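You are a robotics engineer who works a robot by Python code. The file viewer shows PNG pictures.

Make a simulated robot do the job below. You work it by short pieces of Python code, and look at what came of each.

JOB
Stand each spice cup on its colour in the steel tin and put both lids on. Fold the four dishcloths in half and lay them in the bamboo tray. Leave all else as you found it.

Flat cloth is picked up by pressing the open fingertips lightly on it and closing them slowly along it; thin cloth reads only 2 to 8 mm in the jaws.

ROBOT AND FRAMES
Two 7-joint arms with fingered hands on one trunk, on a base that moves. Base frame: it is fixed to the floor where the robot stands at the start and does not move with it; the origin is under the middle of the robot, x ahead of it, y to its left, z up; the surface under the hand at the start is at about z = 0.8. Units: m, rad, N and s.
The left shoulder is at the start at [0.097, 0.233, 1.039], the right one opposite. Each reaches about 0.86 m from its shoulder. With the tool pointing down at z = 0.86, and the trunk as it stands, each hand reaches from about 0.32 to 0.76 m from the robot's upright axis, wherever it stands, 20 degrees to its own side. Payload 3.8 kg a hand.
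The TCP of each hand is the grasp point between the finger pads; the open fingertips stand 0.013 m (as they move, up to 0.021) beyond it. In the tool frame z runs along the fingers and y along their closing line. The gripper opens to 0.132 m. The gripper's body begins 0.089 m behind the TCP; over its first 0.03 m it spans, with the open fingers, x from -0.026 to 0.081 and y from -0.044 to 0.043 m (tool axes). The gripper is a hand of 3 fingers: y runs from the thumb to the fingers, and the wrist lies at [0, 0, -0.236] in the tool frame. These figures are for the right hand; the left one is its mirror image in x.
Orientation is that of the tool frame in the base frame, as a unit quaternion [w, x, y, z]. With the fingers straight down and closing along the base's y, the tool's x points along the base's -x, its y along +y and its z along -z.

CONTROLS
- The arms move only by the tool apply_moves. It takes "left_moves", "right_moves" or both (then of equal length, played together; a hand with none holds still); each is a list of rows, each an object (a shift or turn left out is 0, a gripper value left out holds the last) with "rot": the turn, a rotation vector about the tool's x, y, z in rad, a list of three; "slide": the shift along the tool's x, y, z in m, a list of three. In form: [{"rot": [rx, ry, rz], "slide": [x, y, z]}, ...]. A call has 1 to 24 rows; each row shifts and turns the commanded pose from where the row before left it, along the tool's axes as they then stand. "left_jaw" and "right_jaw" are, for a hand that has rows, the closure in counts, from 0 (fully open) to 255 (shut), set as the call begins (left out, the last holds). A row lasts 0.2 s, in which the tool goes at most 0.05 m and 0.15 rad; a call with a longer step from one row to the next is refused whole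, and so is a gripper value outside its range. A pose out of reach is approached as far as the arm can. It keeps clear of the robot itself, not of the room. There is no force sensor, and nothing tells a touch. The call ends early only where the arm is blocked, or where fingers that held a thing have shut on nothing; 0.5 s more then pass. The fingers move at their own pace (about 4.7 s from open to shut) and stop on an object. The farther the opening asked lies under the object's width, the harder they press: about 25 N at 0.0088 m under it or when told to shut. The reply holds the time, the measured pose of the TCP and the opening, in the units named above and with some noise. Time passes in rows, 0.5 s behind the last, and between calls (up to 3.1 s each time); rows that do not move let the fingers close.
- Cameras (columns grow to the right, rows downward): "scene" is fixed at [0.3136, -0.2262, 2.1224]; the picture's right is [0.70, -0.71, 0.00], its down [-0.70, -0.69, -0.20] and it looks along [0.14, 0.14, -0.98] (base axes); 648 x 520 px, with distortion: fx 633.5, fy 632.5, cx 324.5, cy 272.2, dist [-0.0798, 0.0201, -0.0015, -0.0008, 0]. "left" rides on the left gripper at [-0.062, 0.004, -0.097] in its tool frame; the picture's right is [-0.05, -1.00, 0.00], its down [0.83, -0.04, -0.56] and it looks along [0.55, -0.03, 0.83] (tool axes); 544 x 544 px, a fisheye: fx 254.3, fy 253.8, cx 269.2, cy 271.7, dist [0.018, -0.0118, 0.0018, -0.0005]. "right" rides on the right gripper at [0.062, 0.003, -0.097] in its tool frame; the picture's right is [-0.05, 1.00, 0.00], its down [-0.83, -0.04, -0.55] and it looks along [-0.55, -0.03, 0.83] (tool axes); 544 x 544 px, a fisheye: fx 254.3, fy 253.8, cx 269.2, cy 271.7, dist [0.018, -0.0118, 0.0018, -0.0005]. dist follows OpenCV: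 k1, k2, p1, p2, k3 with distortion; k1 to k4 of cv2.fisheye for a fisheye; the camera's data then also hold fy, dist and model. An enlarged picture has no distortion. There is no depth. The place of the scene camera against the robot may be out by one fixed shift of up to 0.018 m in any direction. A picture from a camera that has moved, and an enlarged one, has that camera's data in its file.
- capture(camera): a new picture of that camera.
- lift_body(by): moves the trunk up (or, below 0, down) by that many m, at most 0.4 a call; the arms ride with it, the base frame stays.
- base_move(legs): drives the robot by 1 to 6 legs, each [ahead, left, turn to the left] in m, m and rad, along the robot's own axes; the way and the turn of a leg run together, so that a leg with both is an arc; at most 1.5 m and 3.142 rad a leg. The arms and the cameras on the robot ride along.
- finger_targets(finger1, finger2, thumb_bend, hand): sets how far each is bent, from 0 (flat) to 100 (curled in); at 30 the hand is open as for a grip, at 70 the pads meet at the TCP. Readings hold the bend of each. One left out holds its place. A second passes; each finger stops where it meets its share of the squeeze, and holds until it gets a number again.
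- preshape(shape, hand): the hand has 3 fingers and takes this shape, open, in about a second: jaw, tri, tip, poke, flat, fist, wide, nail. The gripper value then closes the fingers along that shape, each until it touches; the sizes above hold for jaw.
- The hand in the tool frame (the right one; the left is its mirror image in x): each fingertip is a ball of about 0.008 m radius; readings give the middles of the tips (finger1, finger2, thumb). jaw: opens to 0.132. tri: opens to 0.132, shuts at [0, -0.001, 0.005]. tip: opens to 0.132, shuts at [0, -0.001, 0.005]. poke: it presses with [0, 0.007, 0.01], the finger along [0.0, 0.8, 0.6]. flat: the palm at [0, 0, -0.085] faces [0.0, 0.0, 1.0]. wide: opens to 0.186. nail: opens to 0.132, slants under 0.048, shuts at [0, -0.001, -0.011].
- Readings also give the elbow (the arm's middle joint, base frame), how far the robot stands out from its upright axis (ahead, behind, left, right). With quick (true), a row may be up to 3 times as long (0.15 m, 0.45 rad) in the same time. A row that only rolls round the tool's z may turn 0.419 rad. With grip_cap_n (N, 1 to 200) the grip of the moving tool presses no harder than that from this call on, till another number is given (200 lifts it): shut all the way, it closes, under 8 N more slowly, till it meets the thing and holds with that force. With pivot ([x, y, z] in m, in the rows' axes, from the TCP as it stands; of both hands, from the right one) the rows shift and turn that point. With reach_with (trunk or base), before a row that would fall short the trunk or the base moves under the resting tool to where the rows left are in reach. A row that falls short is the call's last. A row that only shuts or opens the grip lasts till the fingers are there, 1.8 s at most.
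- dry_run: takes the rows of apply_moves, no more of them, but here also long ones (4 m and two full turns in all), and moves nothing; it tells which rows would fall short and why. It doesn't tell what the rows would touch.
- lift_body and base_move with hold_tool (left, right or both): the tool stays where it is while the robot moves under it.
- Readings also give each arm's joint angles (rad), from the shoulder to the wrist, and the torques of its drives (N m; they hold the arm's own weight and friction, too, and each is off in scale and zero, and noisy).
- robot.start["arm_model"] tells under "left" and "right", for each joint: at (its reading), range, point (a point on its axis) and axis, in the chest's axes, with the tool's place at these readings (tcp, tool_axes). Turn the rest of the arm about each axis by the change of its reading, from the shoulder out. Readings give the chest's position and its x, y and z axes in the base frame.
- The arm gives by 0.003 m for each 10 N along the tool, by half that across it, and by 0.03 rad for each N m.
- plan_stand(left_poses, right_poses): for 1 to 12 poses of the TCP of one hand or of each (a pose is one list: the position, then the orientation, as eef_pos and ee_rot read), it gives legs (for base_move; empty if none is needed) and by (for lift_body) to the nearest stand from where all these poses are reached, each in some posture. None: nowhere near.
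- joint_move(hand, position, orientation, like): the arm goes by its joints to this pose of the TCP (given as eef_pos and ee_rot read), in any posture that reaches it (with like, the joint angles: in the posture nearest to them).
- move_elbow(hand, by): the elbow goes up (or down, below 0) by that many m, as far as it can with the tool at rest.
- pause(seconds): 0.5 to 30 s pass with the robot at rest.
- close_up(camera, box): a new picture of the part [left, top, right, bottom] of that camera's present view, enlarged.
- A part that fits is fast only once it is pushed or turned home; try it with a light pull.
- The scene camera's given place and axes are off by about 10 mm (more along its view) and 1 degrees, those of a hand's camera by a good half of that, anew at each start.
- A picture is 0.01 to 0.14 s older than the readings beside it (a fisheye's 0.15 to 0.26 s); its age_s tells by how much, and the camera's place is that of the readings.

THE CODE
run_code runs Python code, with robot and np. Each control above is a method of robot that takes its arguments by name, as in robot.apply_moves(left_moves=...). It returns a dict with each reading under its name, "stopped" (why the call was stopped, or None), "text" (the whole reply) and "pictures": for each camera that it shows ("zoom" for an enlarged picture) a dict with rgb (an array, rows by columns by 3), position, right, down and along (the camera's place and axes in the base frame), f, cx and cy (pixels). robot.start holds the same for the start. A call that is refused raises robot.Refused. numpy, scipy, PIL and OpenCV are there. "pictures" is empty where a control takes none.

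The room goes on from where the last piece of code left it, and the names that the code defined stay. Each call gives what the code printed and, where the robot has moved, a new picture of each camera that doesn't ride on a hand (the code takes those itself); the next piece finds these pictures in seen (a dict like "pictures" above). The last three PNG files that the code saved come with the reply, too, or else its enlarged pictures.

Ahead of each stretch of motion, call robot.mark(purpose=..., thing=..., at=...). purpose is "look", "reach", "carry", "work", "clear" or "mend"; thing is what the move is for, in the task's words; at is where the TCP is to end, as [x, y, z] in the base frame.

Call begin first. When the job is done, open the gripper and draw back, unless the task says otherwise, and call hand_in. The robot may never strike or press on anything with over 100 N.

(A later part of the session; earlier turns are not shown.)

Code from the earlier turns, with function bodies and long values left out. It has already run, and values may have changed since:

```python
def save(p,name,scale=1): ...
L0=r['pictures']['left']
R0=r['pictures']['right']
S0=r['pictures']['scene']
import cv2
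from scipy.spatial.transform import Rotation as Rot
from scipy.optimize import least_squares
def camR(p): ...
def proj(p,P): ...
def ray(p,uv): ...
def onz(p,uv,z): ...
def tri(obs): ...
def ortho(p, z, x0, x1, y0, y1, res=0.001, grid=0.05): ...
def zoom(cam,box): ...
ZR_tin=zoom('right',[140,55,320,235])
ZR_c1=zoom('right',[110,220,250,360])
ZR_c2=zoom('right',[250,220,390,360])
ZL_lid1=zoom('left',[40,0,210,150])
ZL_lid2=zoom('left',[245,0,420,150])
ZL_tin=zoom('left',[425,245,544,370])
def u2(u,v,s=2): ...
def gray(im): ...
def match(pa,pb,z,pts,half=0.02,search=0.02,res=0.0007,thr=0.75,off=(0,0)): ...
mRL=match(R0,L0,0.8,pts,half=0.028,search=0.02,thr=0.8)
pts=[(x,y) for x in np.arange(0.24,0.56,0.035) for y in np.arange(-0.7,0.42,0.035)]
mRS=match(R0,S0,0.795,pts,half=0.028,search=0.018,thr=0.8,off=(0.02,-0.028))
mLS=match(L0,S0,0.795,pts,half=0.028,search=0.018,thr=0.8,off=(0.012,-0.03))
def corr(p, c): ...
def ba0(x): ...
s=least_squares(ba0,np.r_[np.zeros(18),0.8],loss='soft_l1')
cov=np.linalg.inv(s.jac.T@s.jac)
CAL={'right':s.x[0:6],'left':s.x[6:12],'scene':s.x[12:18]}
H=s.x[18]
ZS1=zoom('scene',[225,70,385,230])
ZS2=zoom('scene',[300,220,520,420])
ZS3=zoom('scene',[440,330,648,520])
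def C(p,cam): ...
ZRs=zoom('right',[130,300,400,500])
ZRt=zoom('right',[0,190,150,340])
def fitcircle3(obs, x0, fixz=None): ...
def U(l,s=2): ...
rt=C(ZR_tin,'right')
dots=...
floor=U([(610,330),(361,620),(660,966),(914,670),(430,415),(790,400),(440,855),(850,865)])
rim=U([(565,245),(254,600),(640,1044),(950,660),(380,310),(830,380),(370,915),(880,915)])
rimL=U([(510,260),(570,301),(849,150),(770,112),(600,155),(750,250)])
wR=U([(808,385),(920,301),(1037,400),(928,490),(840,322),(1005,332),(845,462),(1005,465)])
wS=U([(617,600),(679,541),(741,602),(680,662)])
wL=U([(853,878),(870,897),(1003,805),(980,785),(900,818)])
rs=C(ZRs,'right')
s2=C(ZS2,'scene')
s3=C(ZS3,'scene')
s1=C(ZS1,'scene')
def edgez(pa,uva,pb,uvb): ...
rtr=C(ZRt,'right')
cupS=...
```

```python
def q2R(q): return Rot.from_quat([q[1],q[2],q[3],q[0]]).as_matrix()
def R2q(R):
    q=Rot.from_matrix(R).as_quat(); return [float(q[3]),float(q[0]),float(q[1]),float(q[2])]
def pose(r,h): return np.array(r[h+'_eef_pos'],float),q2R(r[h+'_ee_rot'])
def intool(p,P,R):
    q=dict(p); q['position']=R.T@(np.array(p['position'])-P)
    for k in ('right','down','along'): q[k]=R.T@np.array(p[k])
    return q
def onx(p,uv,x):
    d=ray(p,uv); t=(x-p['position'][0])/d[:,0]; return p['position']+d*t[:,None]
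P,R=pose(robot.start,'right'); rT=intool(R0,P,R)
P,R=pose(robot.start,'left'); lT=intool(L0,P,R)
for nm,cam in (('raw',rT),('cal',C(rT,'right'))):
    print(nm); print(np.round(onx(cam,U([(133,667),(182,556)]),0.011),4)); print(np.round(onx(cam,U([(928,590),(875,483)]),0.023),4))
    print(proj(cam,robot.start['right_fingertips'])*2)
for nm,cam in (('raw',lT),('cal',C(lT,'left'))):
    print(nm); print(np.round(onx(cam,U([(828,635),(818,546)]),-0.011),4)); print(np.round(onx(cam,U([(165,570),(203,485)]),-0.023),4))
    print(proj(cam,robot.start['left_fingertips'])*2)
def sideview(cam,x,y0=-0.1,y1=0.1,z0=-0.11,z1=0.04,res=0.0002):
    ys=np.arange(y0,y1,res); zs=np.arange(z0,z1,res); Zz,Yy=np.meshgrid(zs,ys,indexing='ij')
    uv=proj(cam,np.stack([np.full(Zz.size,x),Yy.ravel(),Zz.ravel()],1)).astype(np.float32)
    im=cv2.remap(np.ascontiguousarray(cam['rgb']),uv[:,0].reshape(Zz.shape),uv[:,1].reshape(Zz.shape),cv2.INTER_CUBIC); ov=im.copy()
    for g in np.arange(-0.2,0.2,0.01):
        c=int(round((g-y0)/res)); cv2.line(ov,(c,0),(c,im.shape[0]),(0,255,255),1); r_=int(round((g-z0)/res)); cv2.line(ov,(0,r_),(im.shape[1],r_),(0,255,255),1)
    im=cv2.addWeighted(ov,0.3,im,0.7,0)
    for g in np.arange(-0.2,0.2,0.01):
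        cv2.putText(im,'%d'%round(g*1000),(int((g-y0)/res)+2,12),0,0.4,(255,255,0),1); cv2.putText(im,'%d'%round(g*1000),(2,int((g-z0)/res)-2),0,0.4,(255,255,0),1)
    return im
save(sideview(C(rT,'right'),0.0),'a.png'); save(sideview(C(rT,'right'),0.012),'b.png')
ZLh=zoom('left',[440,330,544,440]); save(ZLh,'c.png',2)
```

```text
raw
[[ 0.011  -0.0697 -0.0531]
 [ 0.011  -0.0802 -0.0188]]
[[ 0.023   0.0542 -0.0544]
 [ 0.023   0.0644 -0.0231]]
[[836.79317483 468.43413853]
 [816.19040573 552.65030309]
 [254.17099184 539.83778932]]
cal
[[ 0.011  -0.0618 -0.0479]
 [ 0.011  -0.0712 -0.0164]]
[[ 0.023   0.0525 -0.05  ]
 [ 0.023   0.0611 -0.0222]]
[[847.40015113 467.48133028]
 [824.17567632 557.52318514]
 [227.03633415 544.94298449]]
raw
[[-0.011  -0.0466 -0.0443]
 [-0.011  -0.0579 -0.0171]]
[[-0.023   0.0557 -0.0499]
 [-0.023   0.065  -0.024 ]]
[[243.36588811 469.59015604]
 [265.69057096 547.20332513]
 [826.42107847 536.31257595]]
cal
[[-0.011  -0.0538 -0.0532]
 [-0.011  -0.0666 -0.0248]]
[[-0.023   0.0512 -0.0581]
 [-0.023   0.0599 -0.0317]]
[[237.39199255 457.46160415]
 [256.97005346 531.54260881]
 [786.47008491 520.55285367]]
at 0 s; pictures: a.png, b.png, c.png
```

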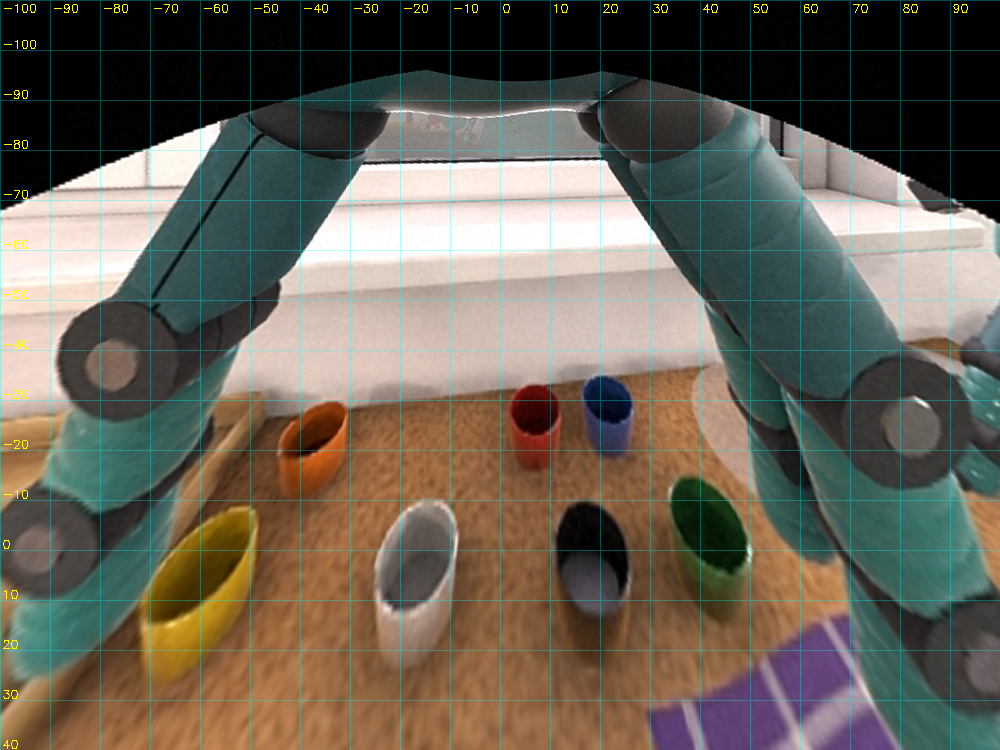

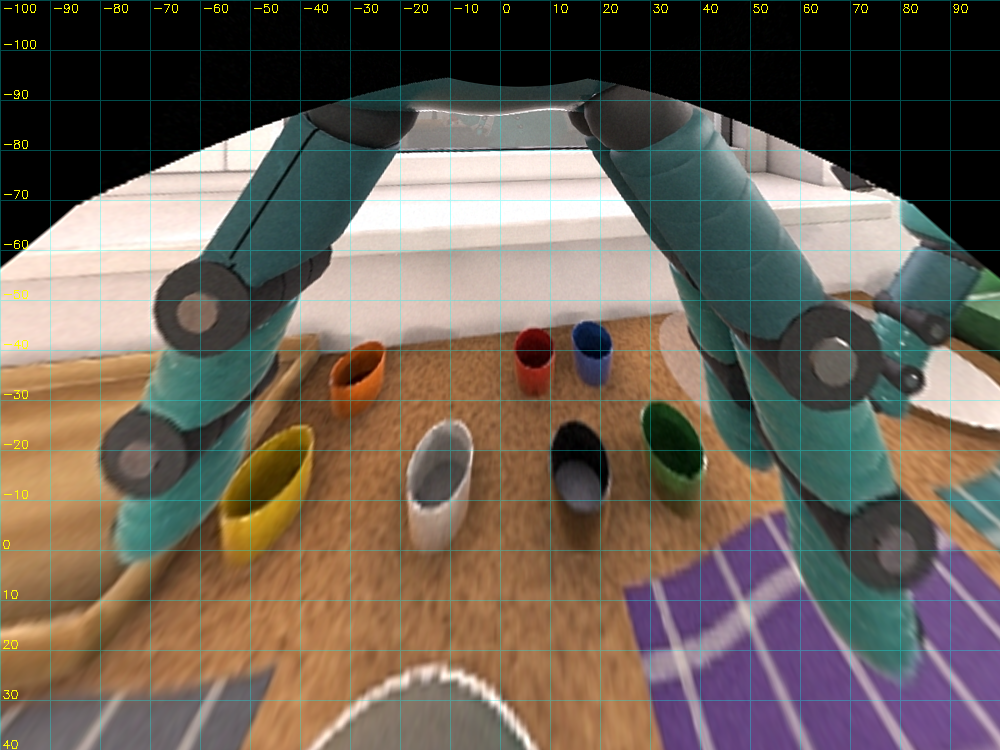

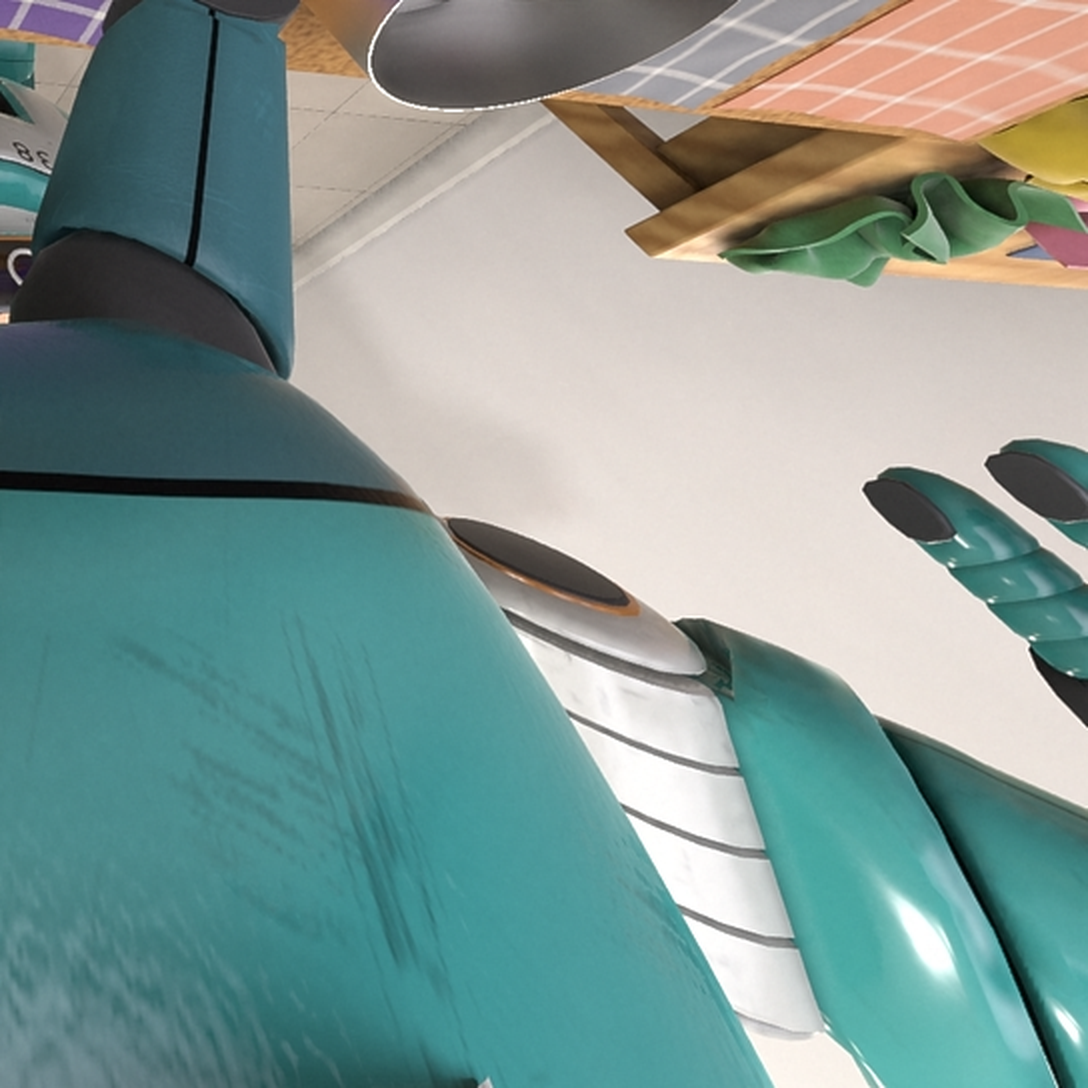

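```python
def ony(p,uv,y):
    d=ray(p,uv); t=(y-p['position'][1])/d[:,1]; return p['position']+d*t[:,None]
P,R=pose(robot.start,'left')
print(proj(s1,[P+R@np.array([0,0,-0.236]),P+R@np.array([-0.062,0.004,-0.097]),P+R@np.array([0,-0.0757,0.004])])*2)
print(np.round((ony(s1,U([(297,865),(262,852),(330,880),(395,893),(570,600),(560,580),(485,655)]),0.1285)-P)@R,3))
z=zoom('scene',[240,160,300,220]); save(z,'a.png',2)
z=zoom('scene',[500,0,620,110]); save(z,'b.png',2)
z=zoom('left',[470,320,544,400]); save(z,'c.png',2)
```

```text
[[ 348.46162996  621.94476326]
 [ 552.72188659  647.06013577]
 [ 610.87578295 1079.23567271]]
[[ 0.037  0.001 -0.122]
 [ 0.045  0.001 -0.15 ]
 [ 0.03   0.    -0.092]
 [ 0.012  0.    -0.041]
 [-0.069  0.001 -0.127]
 [-0.066  0.001 -0.145]
 [-0.037  0.001 -0.142]]
at 0 s; pictures: a.png, b.png, c.png
```

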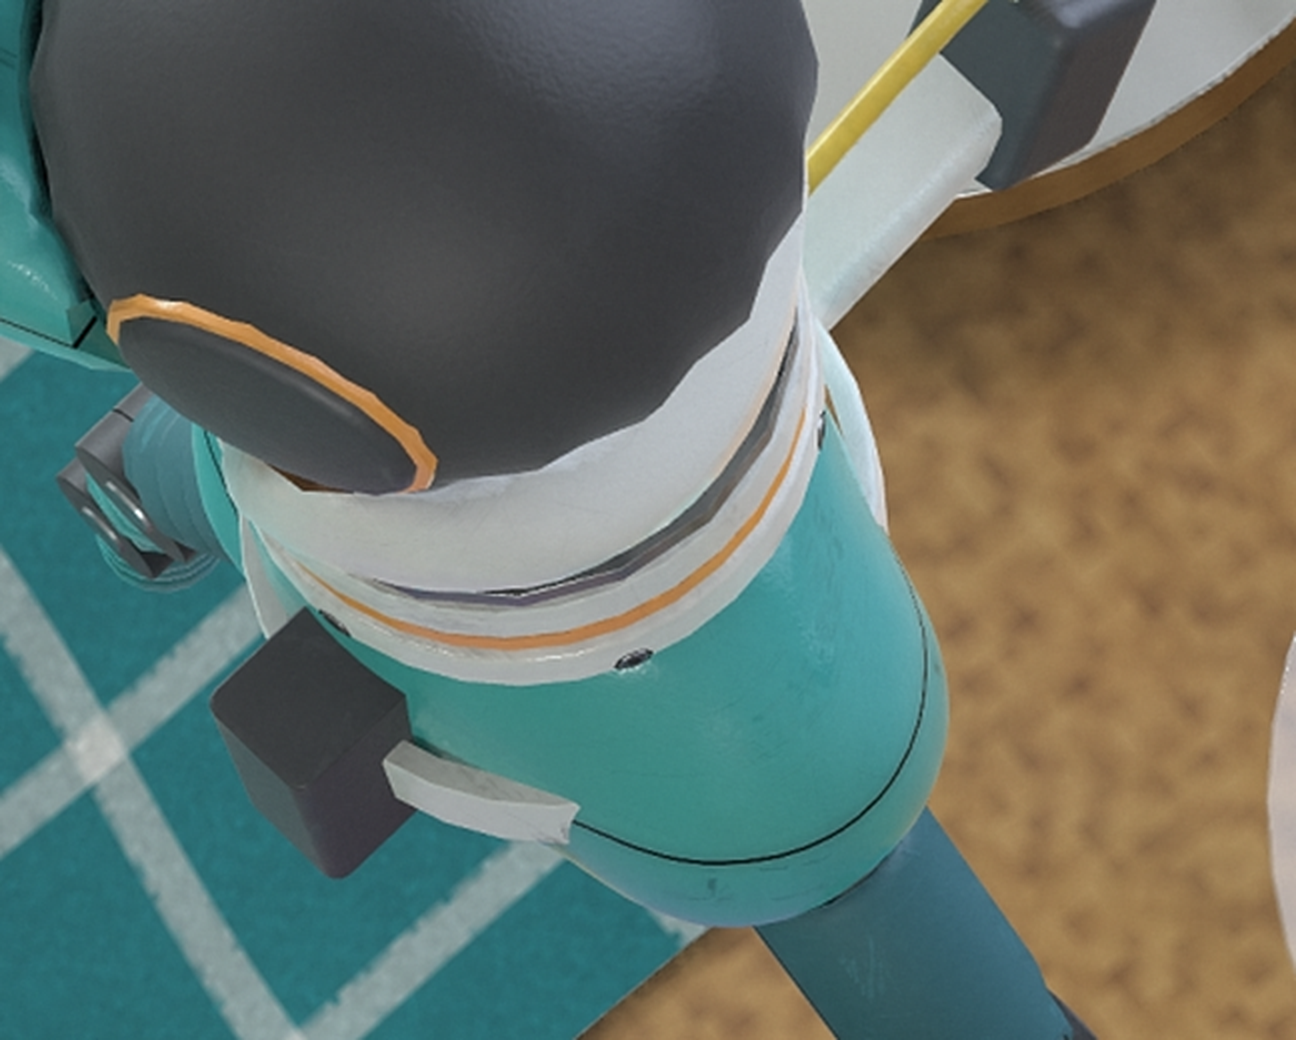

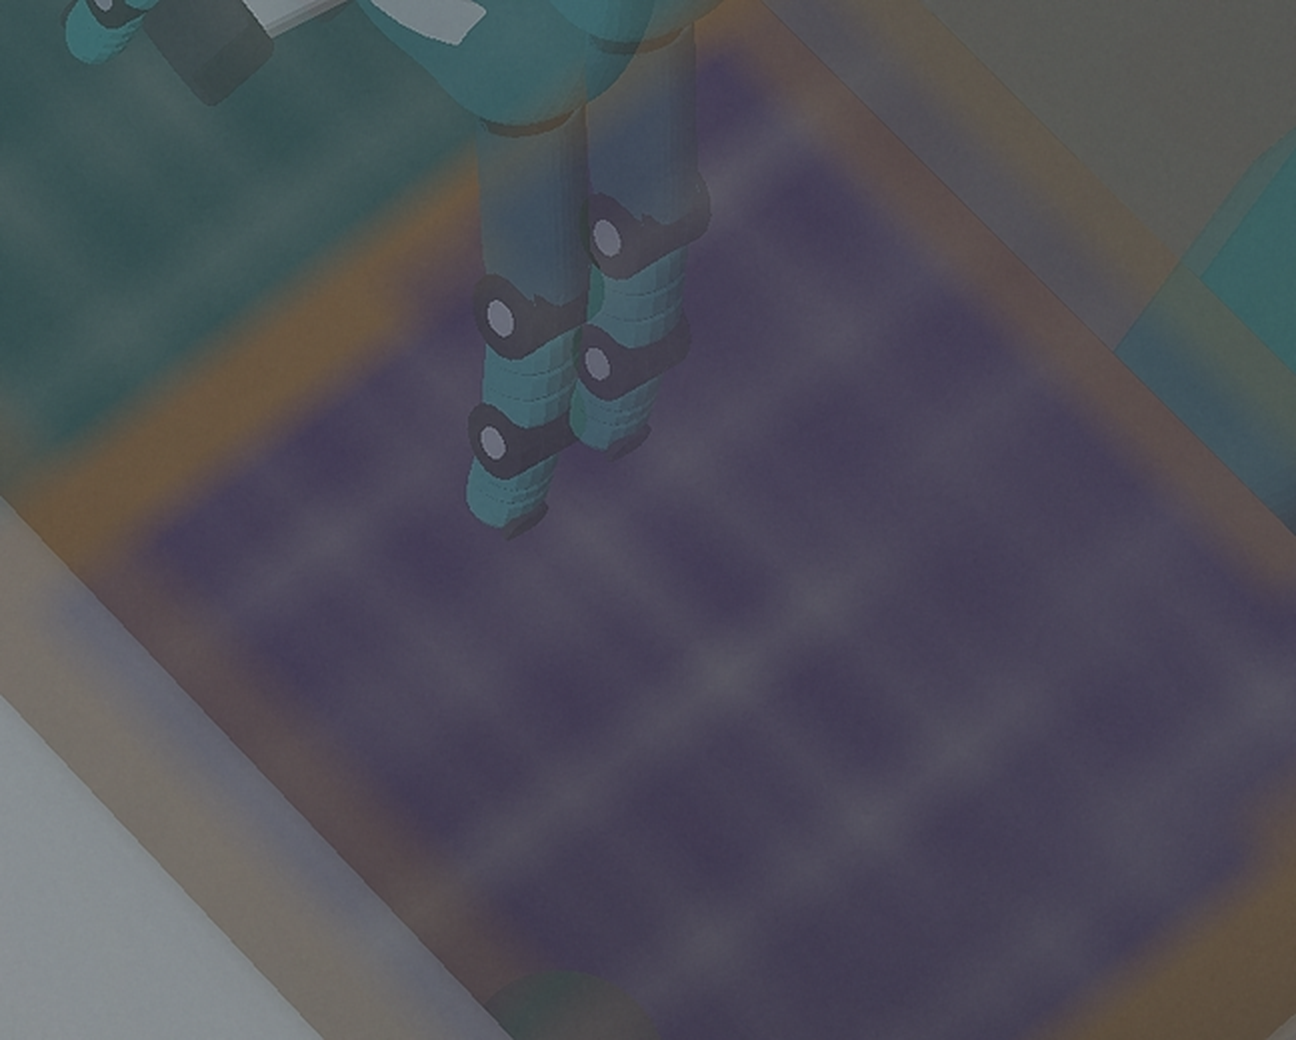

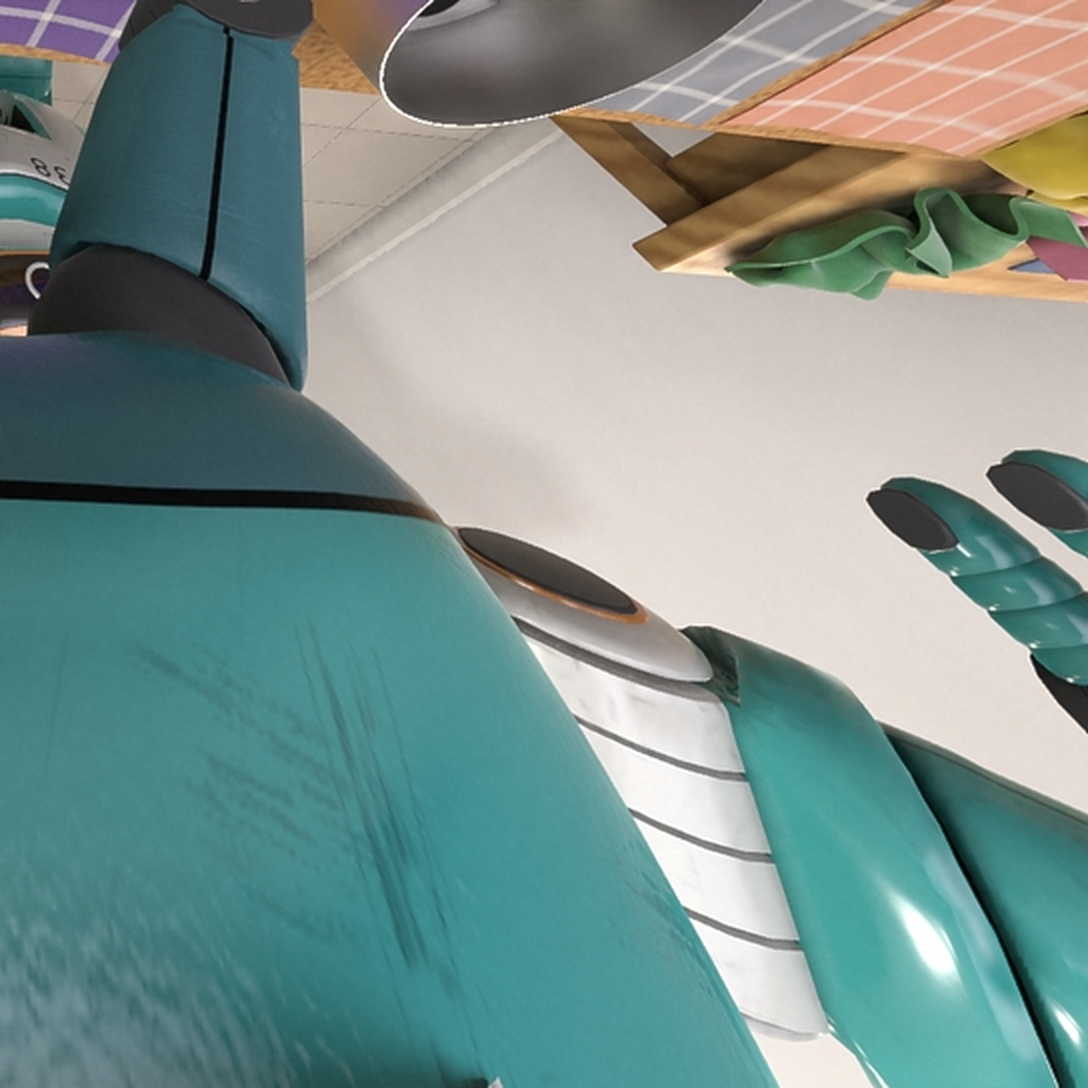

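```python
from scipy.spatial.transform import Slerp
from scipy.interpolate import PchipInterpolator
RD=np.diag([-1.,1,-1])
def Rz(d): return Rot.from_euler('z',d,degrees=True).as_matrix()
def Rt(psi,tx=0,ty=0):
    return Rz(psi)@RD@Rot.from_euler('xy',[tx,ty],degrees=True).as_matrix()
CMD={h:pose(robot.start,h) for h in ('left','right')}
LAST=robot.start
def densepath(start,wps,blend=0.03):
    # wps: list of (P,R); corners rounded; returns dense positions, rotations
    Ps=[np.array(start[0],float)]+[np.array(w[0],float) for w in wps]; Rs=[start[1]]+[w[1] for w in wps]
    n=len(Ps); seg=[max(np.linalg.norm(Ps[i+1]-Ps[i]),Rot.from_matrix(Rs[i].T@Rs[i+1]).magnitude()/3.0,1e-6) for i in range(n-1)]
    s=np.r_[0,np.cumsum(seg)]; sl=Slerp(s,Rot.from_matrix(np.array(Rs)))
    lin=lambda t: np.stack([np.interp(t,s,np.array(Ps)[:,k]) for k in range(3)],-1)
    t=np.linspace(0,s[-1],600); X=lin(t); Q=sl(np.clip(t,0,s[-1]))
    Qm=Q.as_matrix()
    for i in range(1,n-1):
        b=min(blend,seg[i-1]*0.5,seg[i]*0.5); m=np.abs(t-s[i])<b
        if m.any():
            u=((t[m]-s[i])/b+1)/2; A,B,Cc=lin(s[i]-b),Ps[i],lin(s[i]+b)
            X[m]=((1-u)**2)[:,None]*A+(2*u*(1-u))[:,None]*B+(u**2)[:,None]*Cc
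            ra=(Rot.from_matrix(Rs[i]).inv()*sl(max(s[i]-b,0))).as_rotvec(); rc=(Rot.from_matrix(Rs[i]).inv()*sl(min(s[i]+b,s[-1]))).as_rotvec()
            Qm[m]=(Rot.from_matrix(Rs[i])*Rot.from_rotvec(((1-u)**2)[:,None]*ra+(u**2)[:,None]*rc)).as_matrix()
    return X,Qm
def sample(X,Qm,n=None,v=0.04,w=0.135,ease=(1,1)):
    Q=Rot.from_matrix(Qm)
    ds=np.maximum(np.linalg.norm(np.diff(X,axis=0),axis=1)/v,(Q[:-1].inv()*Q[1:]).magnitude()/w)+1e-9
    c=np.r_[0,np.cumsum(ds)]
    def prof(n):
        p=np.ones(n)
        if ease[0] and n>2: p[0]=0.45; p[1]=min(p[1],0.85)
        if ease[1] and n>2: p[-1]=0.35; p[-2]=min(p[-2],0.75)
        return p
    if n is None:
        n=1
        while prof(n).sum()<c[-1]: n+=1
    p=prof(n); cc=np.cumsum(p)/p.sum()*c[-1]; cc[-1]=c[-1]
    Xs=np.stack([np.interp(cc,c,X[:,k]) for k in range(3)],-1); Rs=Slerp(c,Q)(np.clip(cc,0,c[-1])).as_matrix()
    return list(zip(Xs,Rs))
def torows(start,poses):
    P,R=start; rows=[]
    for P2,R2 in poses:
        rows.append({'rot':[float(a) for a in Rot.from_matrix(R.T@R2).as_rotvec()],'slide':[float(a) for a in R.T@(P2-P)]}); P,R=P2,R2
    return rows
def plan(h,wps,n=None,v=0.04,w=0.135,blend=0.03,ease=(1,1),start=None):
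    return sample(*densepath(start or CMD[h],wps,blend),n=n,v=v,w=w,ease=ease)
def report(r,hs):
    for h in hs:
        P,R=pose(r,h); print(h,'pos',np.round(P,4),'err',np.round(P-CMD[h][0],4),'rerr',np.round(Rot.from_matrix(R@CMD[h][1].T).as_rotvec(),3),'w',r[h+'_gripper_width'],'q',r[h+'_joint angles'])
    print('t',r['time'],'stopped',r['stopped'],'chest',r['chest position'])
def run(L=None,R=None,ljaw=None,rjaw=None,quiet=False,**kw):
    global LAST
    d={'left':L,'right':R}; hs=[h for h in d if d[h] is not None]; n=max(len(d[h]) for h in hs)
    for h in hs: d[h]=list(d[h])+[d[h][-1]]*(n-len(d[h]))
    k=int(np.ceil(n/24)); m=int(np.ceil(n/k)); i=0
    while i<n:
        a=dict(kw)
        for h in hs: a[h+'_moves']=torows(CMD[h],d[h][i:i+m])
        if i==0:
            if ljaw is not None: a['left_jaw']=int(ljaw)
            if rjaw is not None: a['right_jaw']=int(rjaw)
        r=robot.apply_moves(**a); LAST=r
        for h in hs: CMD[h]=d[h][i:i+m][-1]
        i+=m
        if r['stopped']:
            print('STOPPED',r['text']); report(r,hs)
            for h in hs: CMD[h]=pose(r,h)
            return r
    if not quiet: print(n,'rows'); report(r,hs)
    return r
def dry(L=None,R=None):
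    a={}
    for h,p in (('left',L),('right',R)):
        if p is not None:
            if len(p)>24: p=[p[i] for i in np.round(np.linspace(0,len(p)-1,24)).astype(int)]
            a[h+'_moves']=torows(CMD[h],p)
    r=robot.dry_run(**a); print(r['text']); return r
def jaw(w): return int(round(255*(1-w/0.132)))
VIEWS=[]
def snap(h,name=None):
    r=robot.capture(camera=h); p=r['pictures'][h]; p['tool']=pose(LAST,h); p['hand']=h; p['tips']=np.array(LAST[h+'_fingertips']); VIEWS.append(p)
    if name: save(p,name,2)
    return p
for p,h in ((R0,'right'),(L0,'left')):
    p['tool']=pose(robot.start,h); p['hand']=h; p['tips']=np.array(robot.start[h+'_fingertips']); VIEWS.append(p)
cups={k:onz(s2,U([v]),0.8325)[0][:2] for k,v in cupS.items()}
Rg=Rt(-45); Pg=np.r_[cups['black'],0]+Rg[:,1]*0.023; Pg[2]=0.895
pl=plan('right',[(Pg+[-0.03,-0.01,0.06],Rt(-35)),(Pg,Rg)],n=16,blend=0.06)
dry(R=pl)
robot.mark(purpose='reach',thing='black spice cup',at=[float(Pg[0]),float(Pg[1]),0.83])
r=run(R=pl,rjaw=jaw(0.02))
print(r['text'])
R1=snap('right','a.png')
```

```text
every row is in reach
right fingertips at the last pose, as now bent (base frame): [[0.584, -0.06, 0.89], [0.601, -0.077, 0.89], [0.487, -0.173, 0.891]]
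16 rows
right pos [ 0.5399 -0.12    0.8944] err [ 0.0001  0.0006 -0.0006] rerr [ 0.003 -0.003 -0.   ] w 0.0216 q [2.414, 1.042, -1.686, 1.648, 1.948, -1.431, 0.265]
t 3.7 stopped None chest [0.0504, 0.0001, 1.03]
time: 3.7
left_eef_pos: [0.4904, 0.1286, 0.929]
left_ee_rot: [-0.002, 0.003, 1.0, 0.003]
left_gripper_width: 0.1319
left_shape: jaw
left_bend: [30.0, 30.0, 30.0]
left_fingertips: [[-0.0116, 0.0748, 0.0054], [0.0117, 0.0739, 0.0053], [-0.0007, -0.0757, 0.0038]]
left_joint angles: [2.222, 1.121, -1.279, 1.822, -1.278, 1.686, -0.353]
left_joint torques: [14.34, 2.75, 6.15, -0.49, 0.08, -0.21, 0.07]
left_elbow: [0.3642, 0.395, 1.1241]
right_eef_pos: [0.5399, -0.12, 0.8944]
right_ee_rot: [0.001, 0.383, 0.924, 0.002]
right_gripper_width: 0.0216
right_shape: jaw
right_bend: [64.0, 64.0, 63.0]
right_fingertips: [[0.0118, 0.0178, 0.0047], [-0.013, 0.0182, 0.0049], [0.0001, -0.0187, 0.0032]]
right_joint angles: [2.414, 1.042, -1.686, 1.648, 1.948, -1.431, 0.265]
right_joint torques: [13.89, 2.65, 5.73, -1.87, -0.06, 0.05, 0.02]
right_elbow: [0.3681, -0.3639, 1.1601]
right joints allow a turn about the tool's z of: [3.142, -3.316]
trunk travel left (down, up): [-0.33, 0.151]
robot x, y, heading: [-0.0041, -0.0004, 0.002]
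stands out: [0.6, 0.28, 0.46, 0.44]
chest position: [0.0504, 0.0001, 1.03]
chest axes: [[0.861, 0.0, -0.5086], [0.0, 1.0, -0.0001], [0.5086, 0.0001, 0.861]]
at 4 s; pictures: scene, a.png
```

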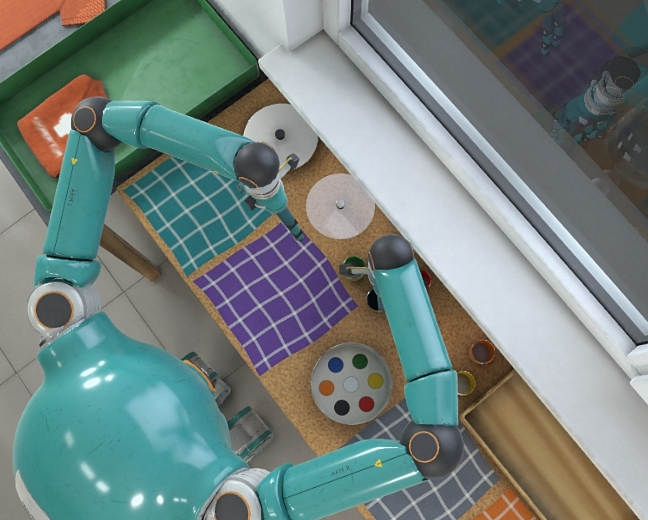

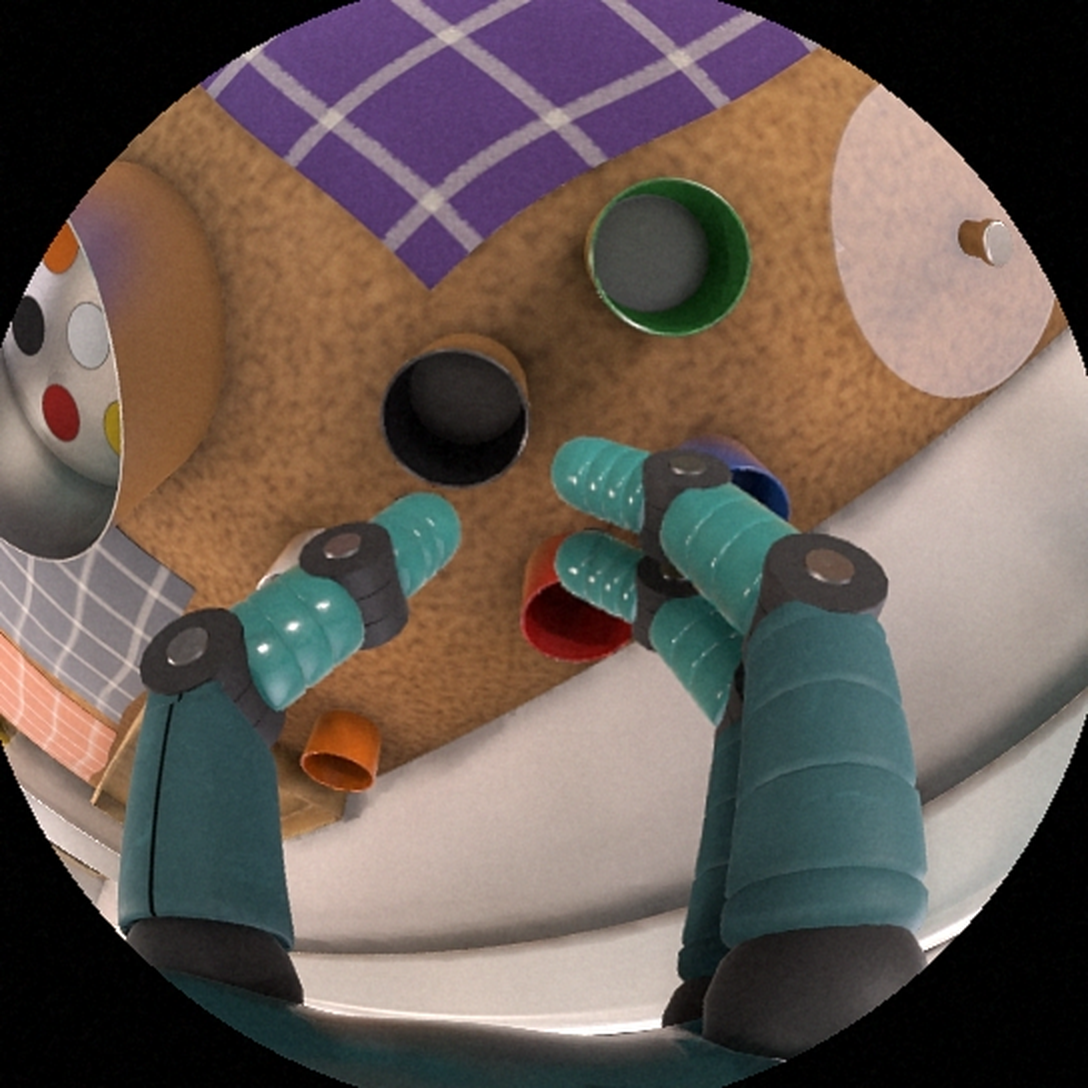

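```python
def hz(h,box,name=None):
    p=zoom(h,box); p['tool']=pose(LAST,h); p['hand']=h; p['tips']=np.array(LAST[h+'_fingertips'])
    if name: save(p,name,2)
    return p
Z1a=hz('right',[170,150,350,330],'a.png')
r=robot.capture(camera='scene'); S1=r['pictures']['scene']
rT1=C(intool(R1,*R1['tool']),'right')
print(np.round(onx(rT1,U([(186,646),(341,546)]),0.011),4)); print(np.round(onx(rT1,U([(829,567),(684,464)]),0.023),4))
print(proj(rT1,R1['tips'])*2+0.5)
save(sideview(rT1,0.0),'b.png')
ZS4=zoom('scene',[295,325,410,440]); save(ZS4,'c.png',2)
```

```text
[[ 0.011  -0.052  -0.0428]
 [ 0.011  -0.0322 -0.0162]]
[[ 0.023   0.0403 -0.0439]
 [ 0.023   0.0283 -0.0147]]
[[606.91965015 474.46818214]
 [606.82454174 570.11308937]
 [438.84820374 534.14716446]]
at 4 s; pictures: a.png, b.png, c.png
```

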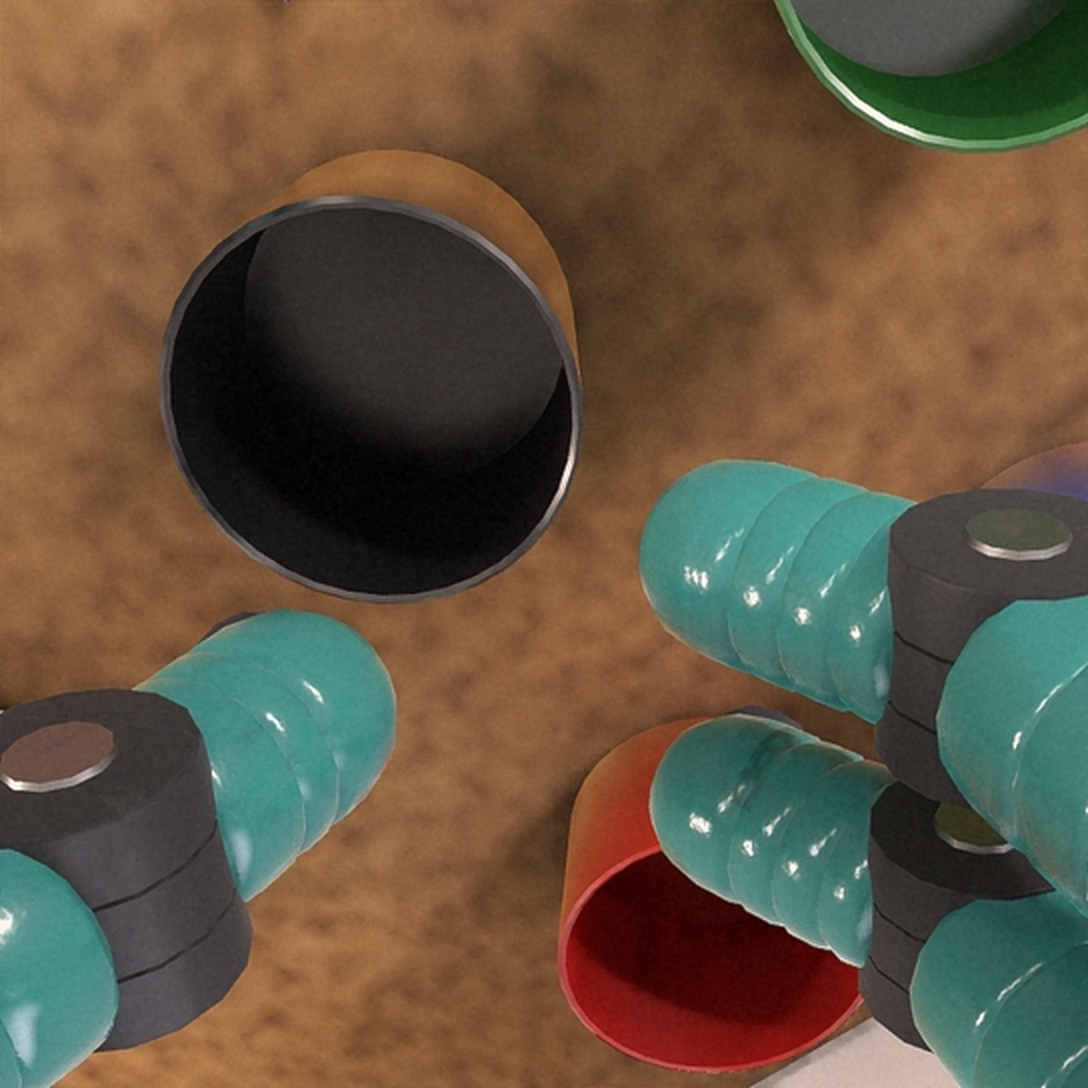

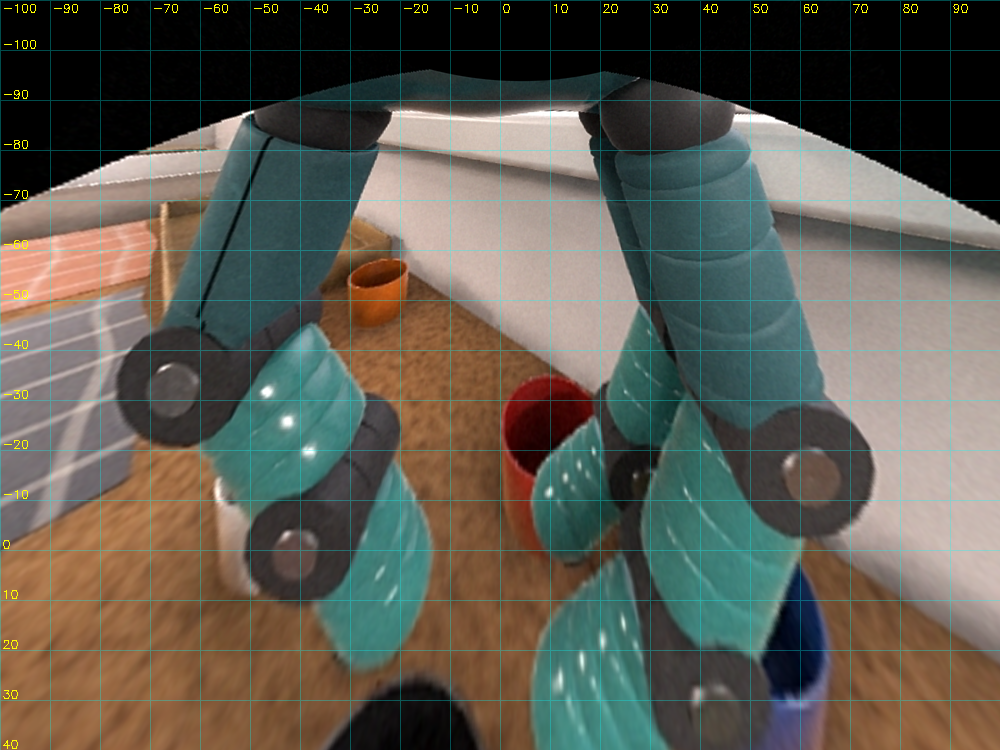

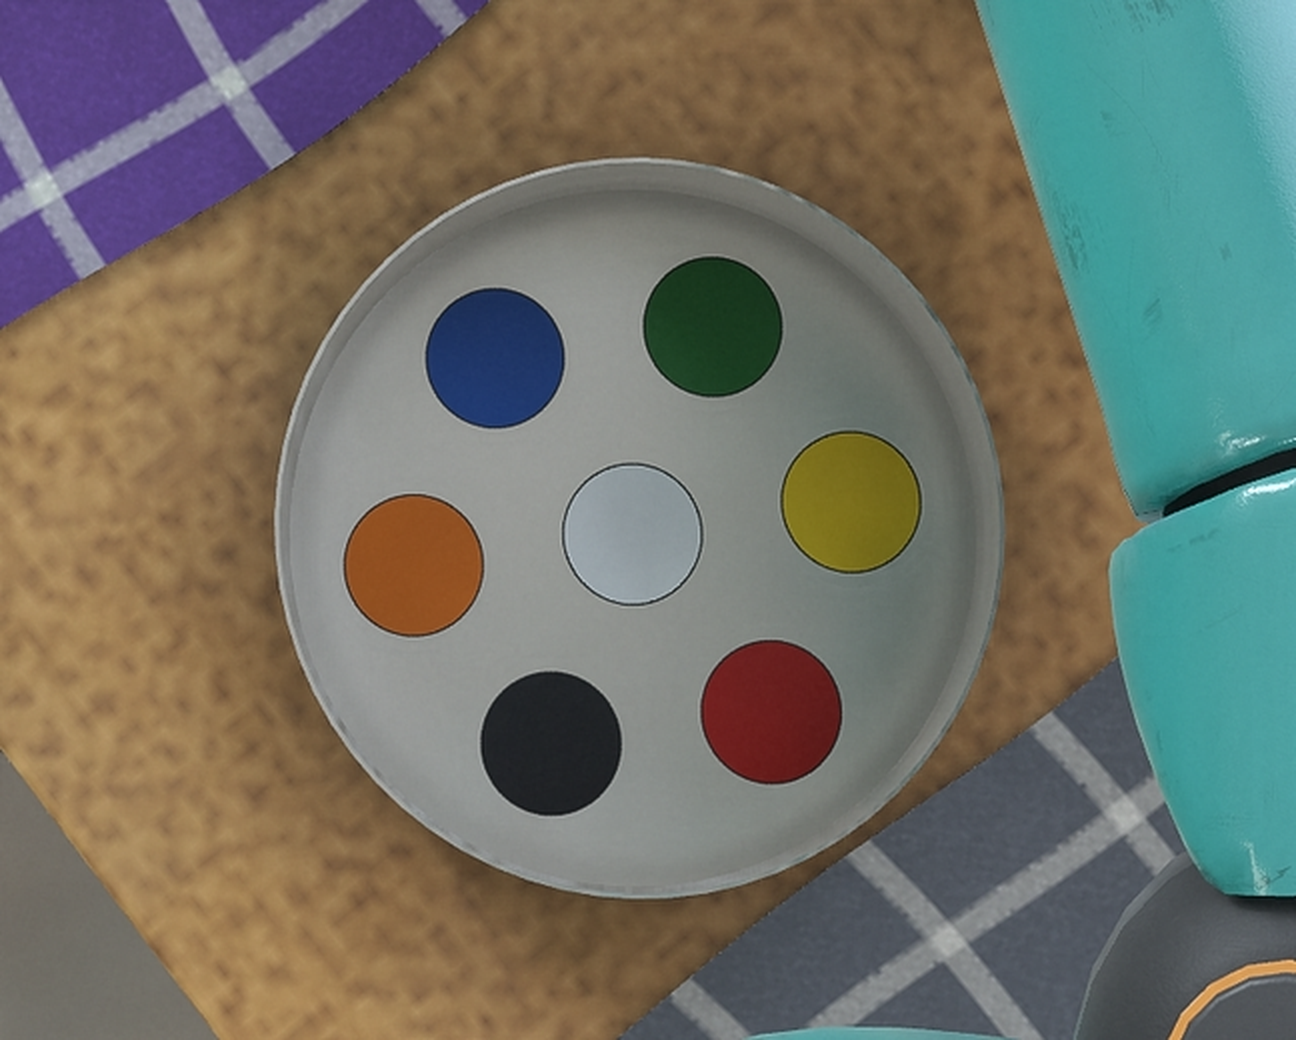

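```python
S0['hand']='scene'; S1['hand']='scene'
for z_ in (ZS1,ZS2,ZS3,ZS4): z_['hand']='scene'
PAIRS=[(R0,L0,mRL),(R0,S0,mRS),(L0,S0,mLS)]
def CC(p): return corr(p,CAL[p['hand']])
def addpair(a,b,pts,half=0.022,search=0.012,thr=0.7,res=0.0006,z=None):
    m=match(CC(a),CC(b),H if z is None else z,pts,half=half,search=search,thr=thr,res=res)
    if len(m)>=4:
        D=np.array([k[3] for k in m]); med=np.median(D,0); m=[k for k in m if np.linalg.norm(np.array(k[3])-med)<0.007]
        PAIRS.append((a,b,m)); print('pair',len(m),np.round(med,4))
    else: print('pair: few',len(m))
pts=[(x,y) for x in np.arange(0.3,0.68,0.02) for y in np.arange(-0.4,0.2,0.02)]
addpair(R1,R0,pts); addpair(R1,L0,pts); addpair(R1,S0,pts,half=0.026)
TIPS=[]  # (view, tip index, uv)
def addtips(p,uvs,s=2):
    for i,uv in enumerate(uvs):
        if uv is not None: TIPS.append((p,i,U([uv],s)[0]))
addtips(Z1a,[(735,553),(729,793),(305,703)])
addtips(R0,[(828,467),(805,552),(216,538)])
addtips(L0,[(238,476),(260,545),(789,535)])
def runba(verbose=True):
    global H,CAL,VERR
    keys=[]
    def key(p): return (p['hand'],tuple(np.round(p['tool'][0],4))) if p['hand']!='scene' else None
    for a,b,m in PAIRS:
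        for p in (a,b):
            if key(p) and key(p) not in keys: keys.append(key(p))
    off={'right':0,'left':6,'scene':12}
    UV=[(np.array([k[0] for k in m]),np.array([k[1] for k in m])) for a,b,m in PAIRS]
    def cam(p,x):
        q=corr(p,x[off[p['hand']]:off[p['hand']]+6])
        if key(p):
            e=x[19+6*keys.index(key(p)):][:6]; Rr=Rot.from_rotvec(e[:3]).as_matrix(); P=p['tool'][0]
            q['position']=P+Rr@(q['position']-P)+e[3:]
            for k in ('right','down','along'): q[k]=Rr@q[k]
        return q
    def f(x):
        res=[]; cache={}
        for (a,b,m),(ua,ub) in zip(PAIRS,UV):
            for p in (a,b):
                if id(p) not in cache: cache[id(p)]=cam(p,x)
            A=onz(cache[id(a)],ua,x[18]); B=onz(cache[id(b)],ub,x[18])
            r_=((A-B)[:,:2]/0.001).ravel(); r_=np.sign(r_)*np.sqrt(2*(np.sqrt(1+r_**2)-1))
            res.append(r_*min(1,np.sqrt(30/len(m))))
        for p,i,uv in TIPS:
            q=corr(intool(p,*p['tool']),x[off[p['hand']]:off[p['hand']]+6]); d=ray(q,uv)[0]; v=p['tips'][i]-q['position']
            res.append((v-d*(v@d))/0.0006)
        res+=[x[0:3]/0.01,x[3:6]/0.006,x[6:9]/0.01,x[9:12]/0.006,x[12:15]/0.014,x[15:18]/0.012,[(x[18]-0.8)/0.01]]
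        E=x[19:].reshape(-1,6); res+=[(E[:,:3]/0.004).ravel(),(E[:,3:]/0.002).ravel()]
        return np.concatenate(res)
    x0=np.r_[CAL['right'],CAL['left'],CAL['scene'],H,np.zeros(6*len(keys))]
    s=least_squares(f,x0,x_scale=0.01); x=s.x
    CAL={'right':x[0:6],'left':x[6:12],'scene':x[12:18]}; H=x[18]; VERR={k:x[19+6*i:25+6*i] for i,k in enumerate(keys)}
    sd=np.sqrt(np.diag(np.linalg.inv(s.jac.T@s.jac)))
    if verbose:
        np.set_printoptions(suppress=True,linewidth=160)
        for k in off: print(k,np.round(CAL[k],4),'+-',np.round(sd[off[k]:off[k]+6],4))
        print('H',H,sd[18],'rms',np.std(s.fun))
        for k,v in VERR.items(): print(k[0],np.array(k[1]),np.round(v,4))
runba()
rimB=U([(161,385),(345,195),(582,410),(385,604),(220,243),(505,250),(215,525),(535,535)])
q=CC(Z1a)
for z in (0.825,0.83,0.835,0.84): print(z,fitcircle3([(q,rimB)],[0.52,-0.13,z,0.024],z))
botB=U([(400,150),(330,165),(500,185),(560,270)])
print(fitcircle3([(q,botB)],[0.52,-0.13,H,0.024],H))
for z_ in (ZR_tin,ZR_c1,ZR_c2,ZRs,ZRt): z_['hand']='right'; z_['tool']=R0['tool']
for z_ in (ZL_lid1,ZL_lid2,ZL_tin): z_['hand']='left'; z_['tool']=L0['tool']
rimB0=U([(272,375),(410,257),(525,350),(385,469),(315,290),(495,288),(300,435),(490,425)])
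print(fitcircle3([(q,rimB),(CC(ZR_c2),rimB0)],[0.52,-0.13,0.83,0.024]))
```

```text
pair 76 [ 0.0036 -0.0018]
pair 51 [ 0.0042 -0.001 ]
pair 42 [ 0.003  -0.0024]
right [-0.0157  0.0015  0.0009  0.0071 -0.0015  0.0069] +- [0.003  0.0033 0.0031 0.0005 0.0004 0.0006]
left [ 0.005   0.0243  0.0021  0.0032  0.0012 -0.0089] +- [0.004  0.0042 0.0034 0.0008 0.0006 0.0007]
scene [ 0.0095 -0.0197 -0.001  -0.0021  0.0035  0.0089] +- [0.0049 0.0052 0.0037 0.0069 0.0065 0.0066]
H 0.8013874077222142 0.0019221053166089404 rms 0.4134199012160856
right [ 0.3967 -0.1812  1.0255] [-0.0032  0.002  -0.0037  0.0015 -0.0002 -0.0017]
left [0.4904 0.1285 0.929 ] [-0.0025 -0.0014  0.0029 -0.0022  0.0016  0.0041]
right [ 0.5399 -0.12    0.8944] [-0.0005 -0.0051 -0.002   0.0008 -0.0014 -0.0022]
0.825 (array([ 0.52514282, -0.13490641,  0.825     ,  0.02570548]), np.float64(0.0005194610103359774))
0.83 (array([ 0.52452639, -0.13292003,  0.83      ,  0.02490317]), np.float64(0.0005032475066428267))
0.835 (array([ 0.52390996, -0.13093365,  0.835     ,  0.02410087]), np.float64(0.00048703458209982745))
0.84 (array([ 0.52329354, -0.12894727,  0.84      ,  0.02329856]), np.float64(0.00047082195993874976))
(array([ 0.52381125, -0.12979448,  0.80138741,  0.02125612]), np.float64(4.7930623796713784e-05))
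(array([ 0.52361641, -0.13001917,  0.8372613 ,  0.02374611]), np.float64(0.0004737649478599483))
at 4 s; pictures: none, as the robot has not moved
```

```python
def TT(p): return corr(intool(p,*p['tool']),CAL[p['hand']])
for xo in (0.010,0.011,0.012):
    print('xo',xo)
    print(' R0 th',np.round(onx(TT(R0),U([(133,667),(182,556)]),xo)[:,1:],4).tolist(),'f',np.round(onx(TT(R0),U([(928,590),(875,483)]),0.012+xo)[:,1:],4).tolist())
    print(' L0 th',np.round(onx(TT(L0),U([(828,635),(818,546)]),-xo)[:,1:],4).tolist(),'f',np.round(onx(TT(L0),U([(165,570),(203,485)]),-0.012-xo)[:,1:],4).tolist())
    print(' R1 th',np.round(onx(TT(R1),U([(186,646),(341,546)]),xo)[:,1:],4).tolist(),'f',np.round(onx(TT(R1),U([(829,567),(684,464)]),0.012+xo)[:,1:],4).tolist())
# disc radii
print(np.round(onx(TT(R1),U([(770,563),(888,590),(141,665),(243,640),(303,555),(390,545)]),0.0)[:,1:],4))
print(np.round(onx(TT(R1),U([(770,563),(888,590)]),0.023)[:,1:],4),np.round(onx(TT(R1),U([(141,665),(243,640),(303,555),(390,545)]),0.011)[:,1:],4))
rt=CC(ZR_tin); s4=CC(ZS4)
for k,v in dots.items(): print(k,np.round(onz(rt,U([v]),H+0.002)[0],4))
dotsS={'blue':(495,358),'green':(713,326),'yellow':(851,502),'red':(771,712),'black':(551,743),'orange':(414,565),'white':(633,534)}
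for k,v in dotsS.items(): print(k,np.round(onz(s4,U([v]),H+0.002)[0],4))
rimS=U([(275,525),(640,157),(1005,530),(640,899),(380,270),(900,272),(382,790),(897,790)])
print('floor',fitcircle3([(rt,floor)],[0.35,-0.22,H,0.08],H+0.002))
print(fitcircle3([(rt,rim),(s4,rimS)],[0.35,-0.22,0.87,0.08]))
for z in (0.86,0.865,0.87): print(z,fitcircle3([(rt,rim)],[0.35,-0.22,z,0.08],z),fitcircle3([(s4,rimS)],[0.35,-0.22,z,0.08],z))
```

```text
xo 0.01
 R0 th [[-0.059, -0.0495], [-0.0681, -0.0177]] f [[0.0578, -0.0513], [0.0666, -0.0228]]
 L0 th [[-0.0575, -0.0467], [-0.0713, -0.016]] f [[0.0575, -0.0506], [0.0673, -0.0212]]
 R1 th [[-0.049, -0.0443], [-0.0287, -0.0175]] f [[0.0452, -0.0451], [0.0328, -0.0152]]
xo 0.011
 R0 th [[-0.0576, -0.0503], [-0.0665, -0.0192]] f [[0.0565, -0.0523], [0.0651, -0.0247]]
 L0 th [[-0.0565, -0.0478], [-0.07, -0.0176]] f [[0.0562, -0.0519], [0.0658, -0.0231]]
 R1 th [[-0.0478, -0.0452], [-0.0279, -0.019]] f [[0.0443, -0.0463], [0.0322, -0.0173]]
xo 0.012
 R0 th [[-0.0562, -0.0512], [-0.0649, -0.0207]] f [[0.0552, -0.0534], [0.0636, -0.0265]]
 L0 th [[-0.0555, -0.0488], [-0.0688, -0.0192]] f [[0.0549, -0.0531], [0.0643, -0.025]]
 R1 th [[-0.0466, -0.0462], [-0.0271, -0.0205]] f [[0.0433, -0.0475], [0.0316, -0.0193]]
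[[ 0.0532 -0.0152]
 [ 0.0762 -0.0264]
 [-0.0704 -0.0408]
 [-0.0479 -0.0324]
 [-0.0453 -0.0053]
 [-0.0249 -0.003 ]]
[[ 0.0365 -0.0448]
 [ 0.0505 -0.0515]] [[-0.0553 -0.0502]
 [-0.037  -0.0433]
 [-0.0349 -0.0213]
 [-0.0183 -0.0194]]
black [ 0.3161 -0.2319  0.8034]
orange [ 0.322  -0.1813  0.8034]
red [ 0.3567 -0.2624  0.8034]
white [ 0.3628 -0.2121  0.8034]
blue [ 0.3687 -0.1612  0.8034]
yellow [ 0.4035 -0.2424  0.8034]
green [ 0.4095 -0.1921  0.8034]
blue [ 0.37   -0.164   0.8034]
green [ 0.4105 -0.1944  0.8034]
yellow [ 0.4041 -0.2445  0.8034]
red [ 0.3575 -0.2643  0.8034]
black [ 0.3174 -0.2338  0.8034]
orange [ 0.3236 -0.1838  0.8034]
white [ 0.3638 -0.2143  0.8034]
floor (array([ 0.36354166, -0.21226922,  0.80138741,  0.07882404]), np.float64(0.0006870665035808854))
(array([ 0.36369432, -0.21324083,  0.86615208,  0.07955289]), np.float64(0.00188733725658273))
0.86 (array([ 0.364237  , -0.21320157,  0.86      ,  0.08182014]), np.float64(0.0006473788891347282)) (array([ 0.36409942, -0.21420848,  0.86      ,  0.07958076]), np.float64(0.0005005621702278001))
0.865 (array([ 0.36372865, -0.21240085,  0.865     ,  0.08022583]), np.float64(0.0006347643324177699)) (array([ 0.3638873 , -0.21425501,  0.865     ,  0.07926318]), np.float64(0.000498564596848522))
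0.87 (array([ 0.36322029, -0.21160013,  0.87      ,  0.07863152]), np.float64(0.0006221497752484512)) (array([ 0.36367519, -0.21430153,  0.87      ,  0.0789456 ]), np.float64(0.0004965670236635883))
at 4 s; pictures: none, as the robot has not moved
```

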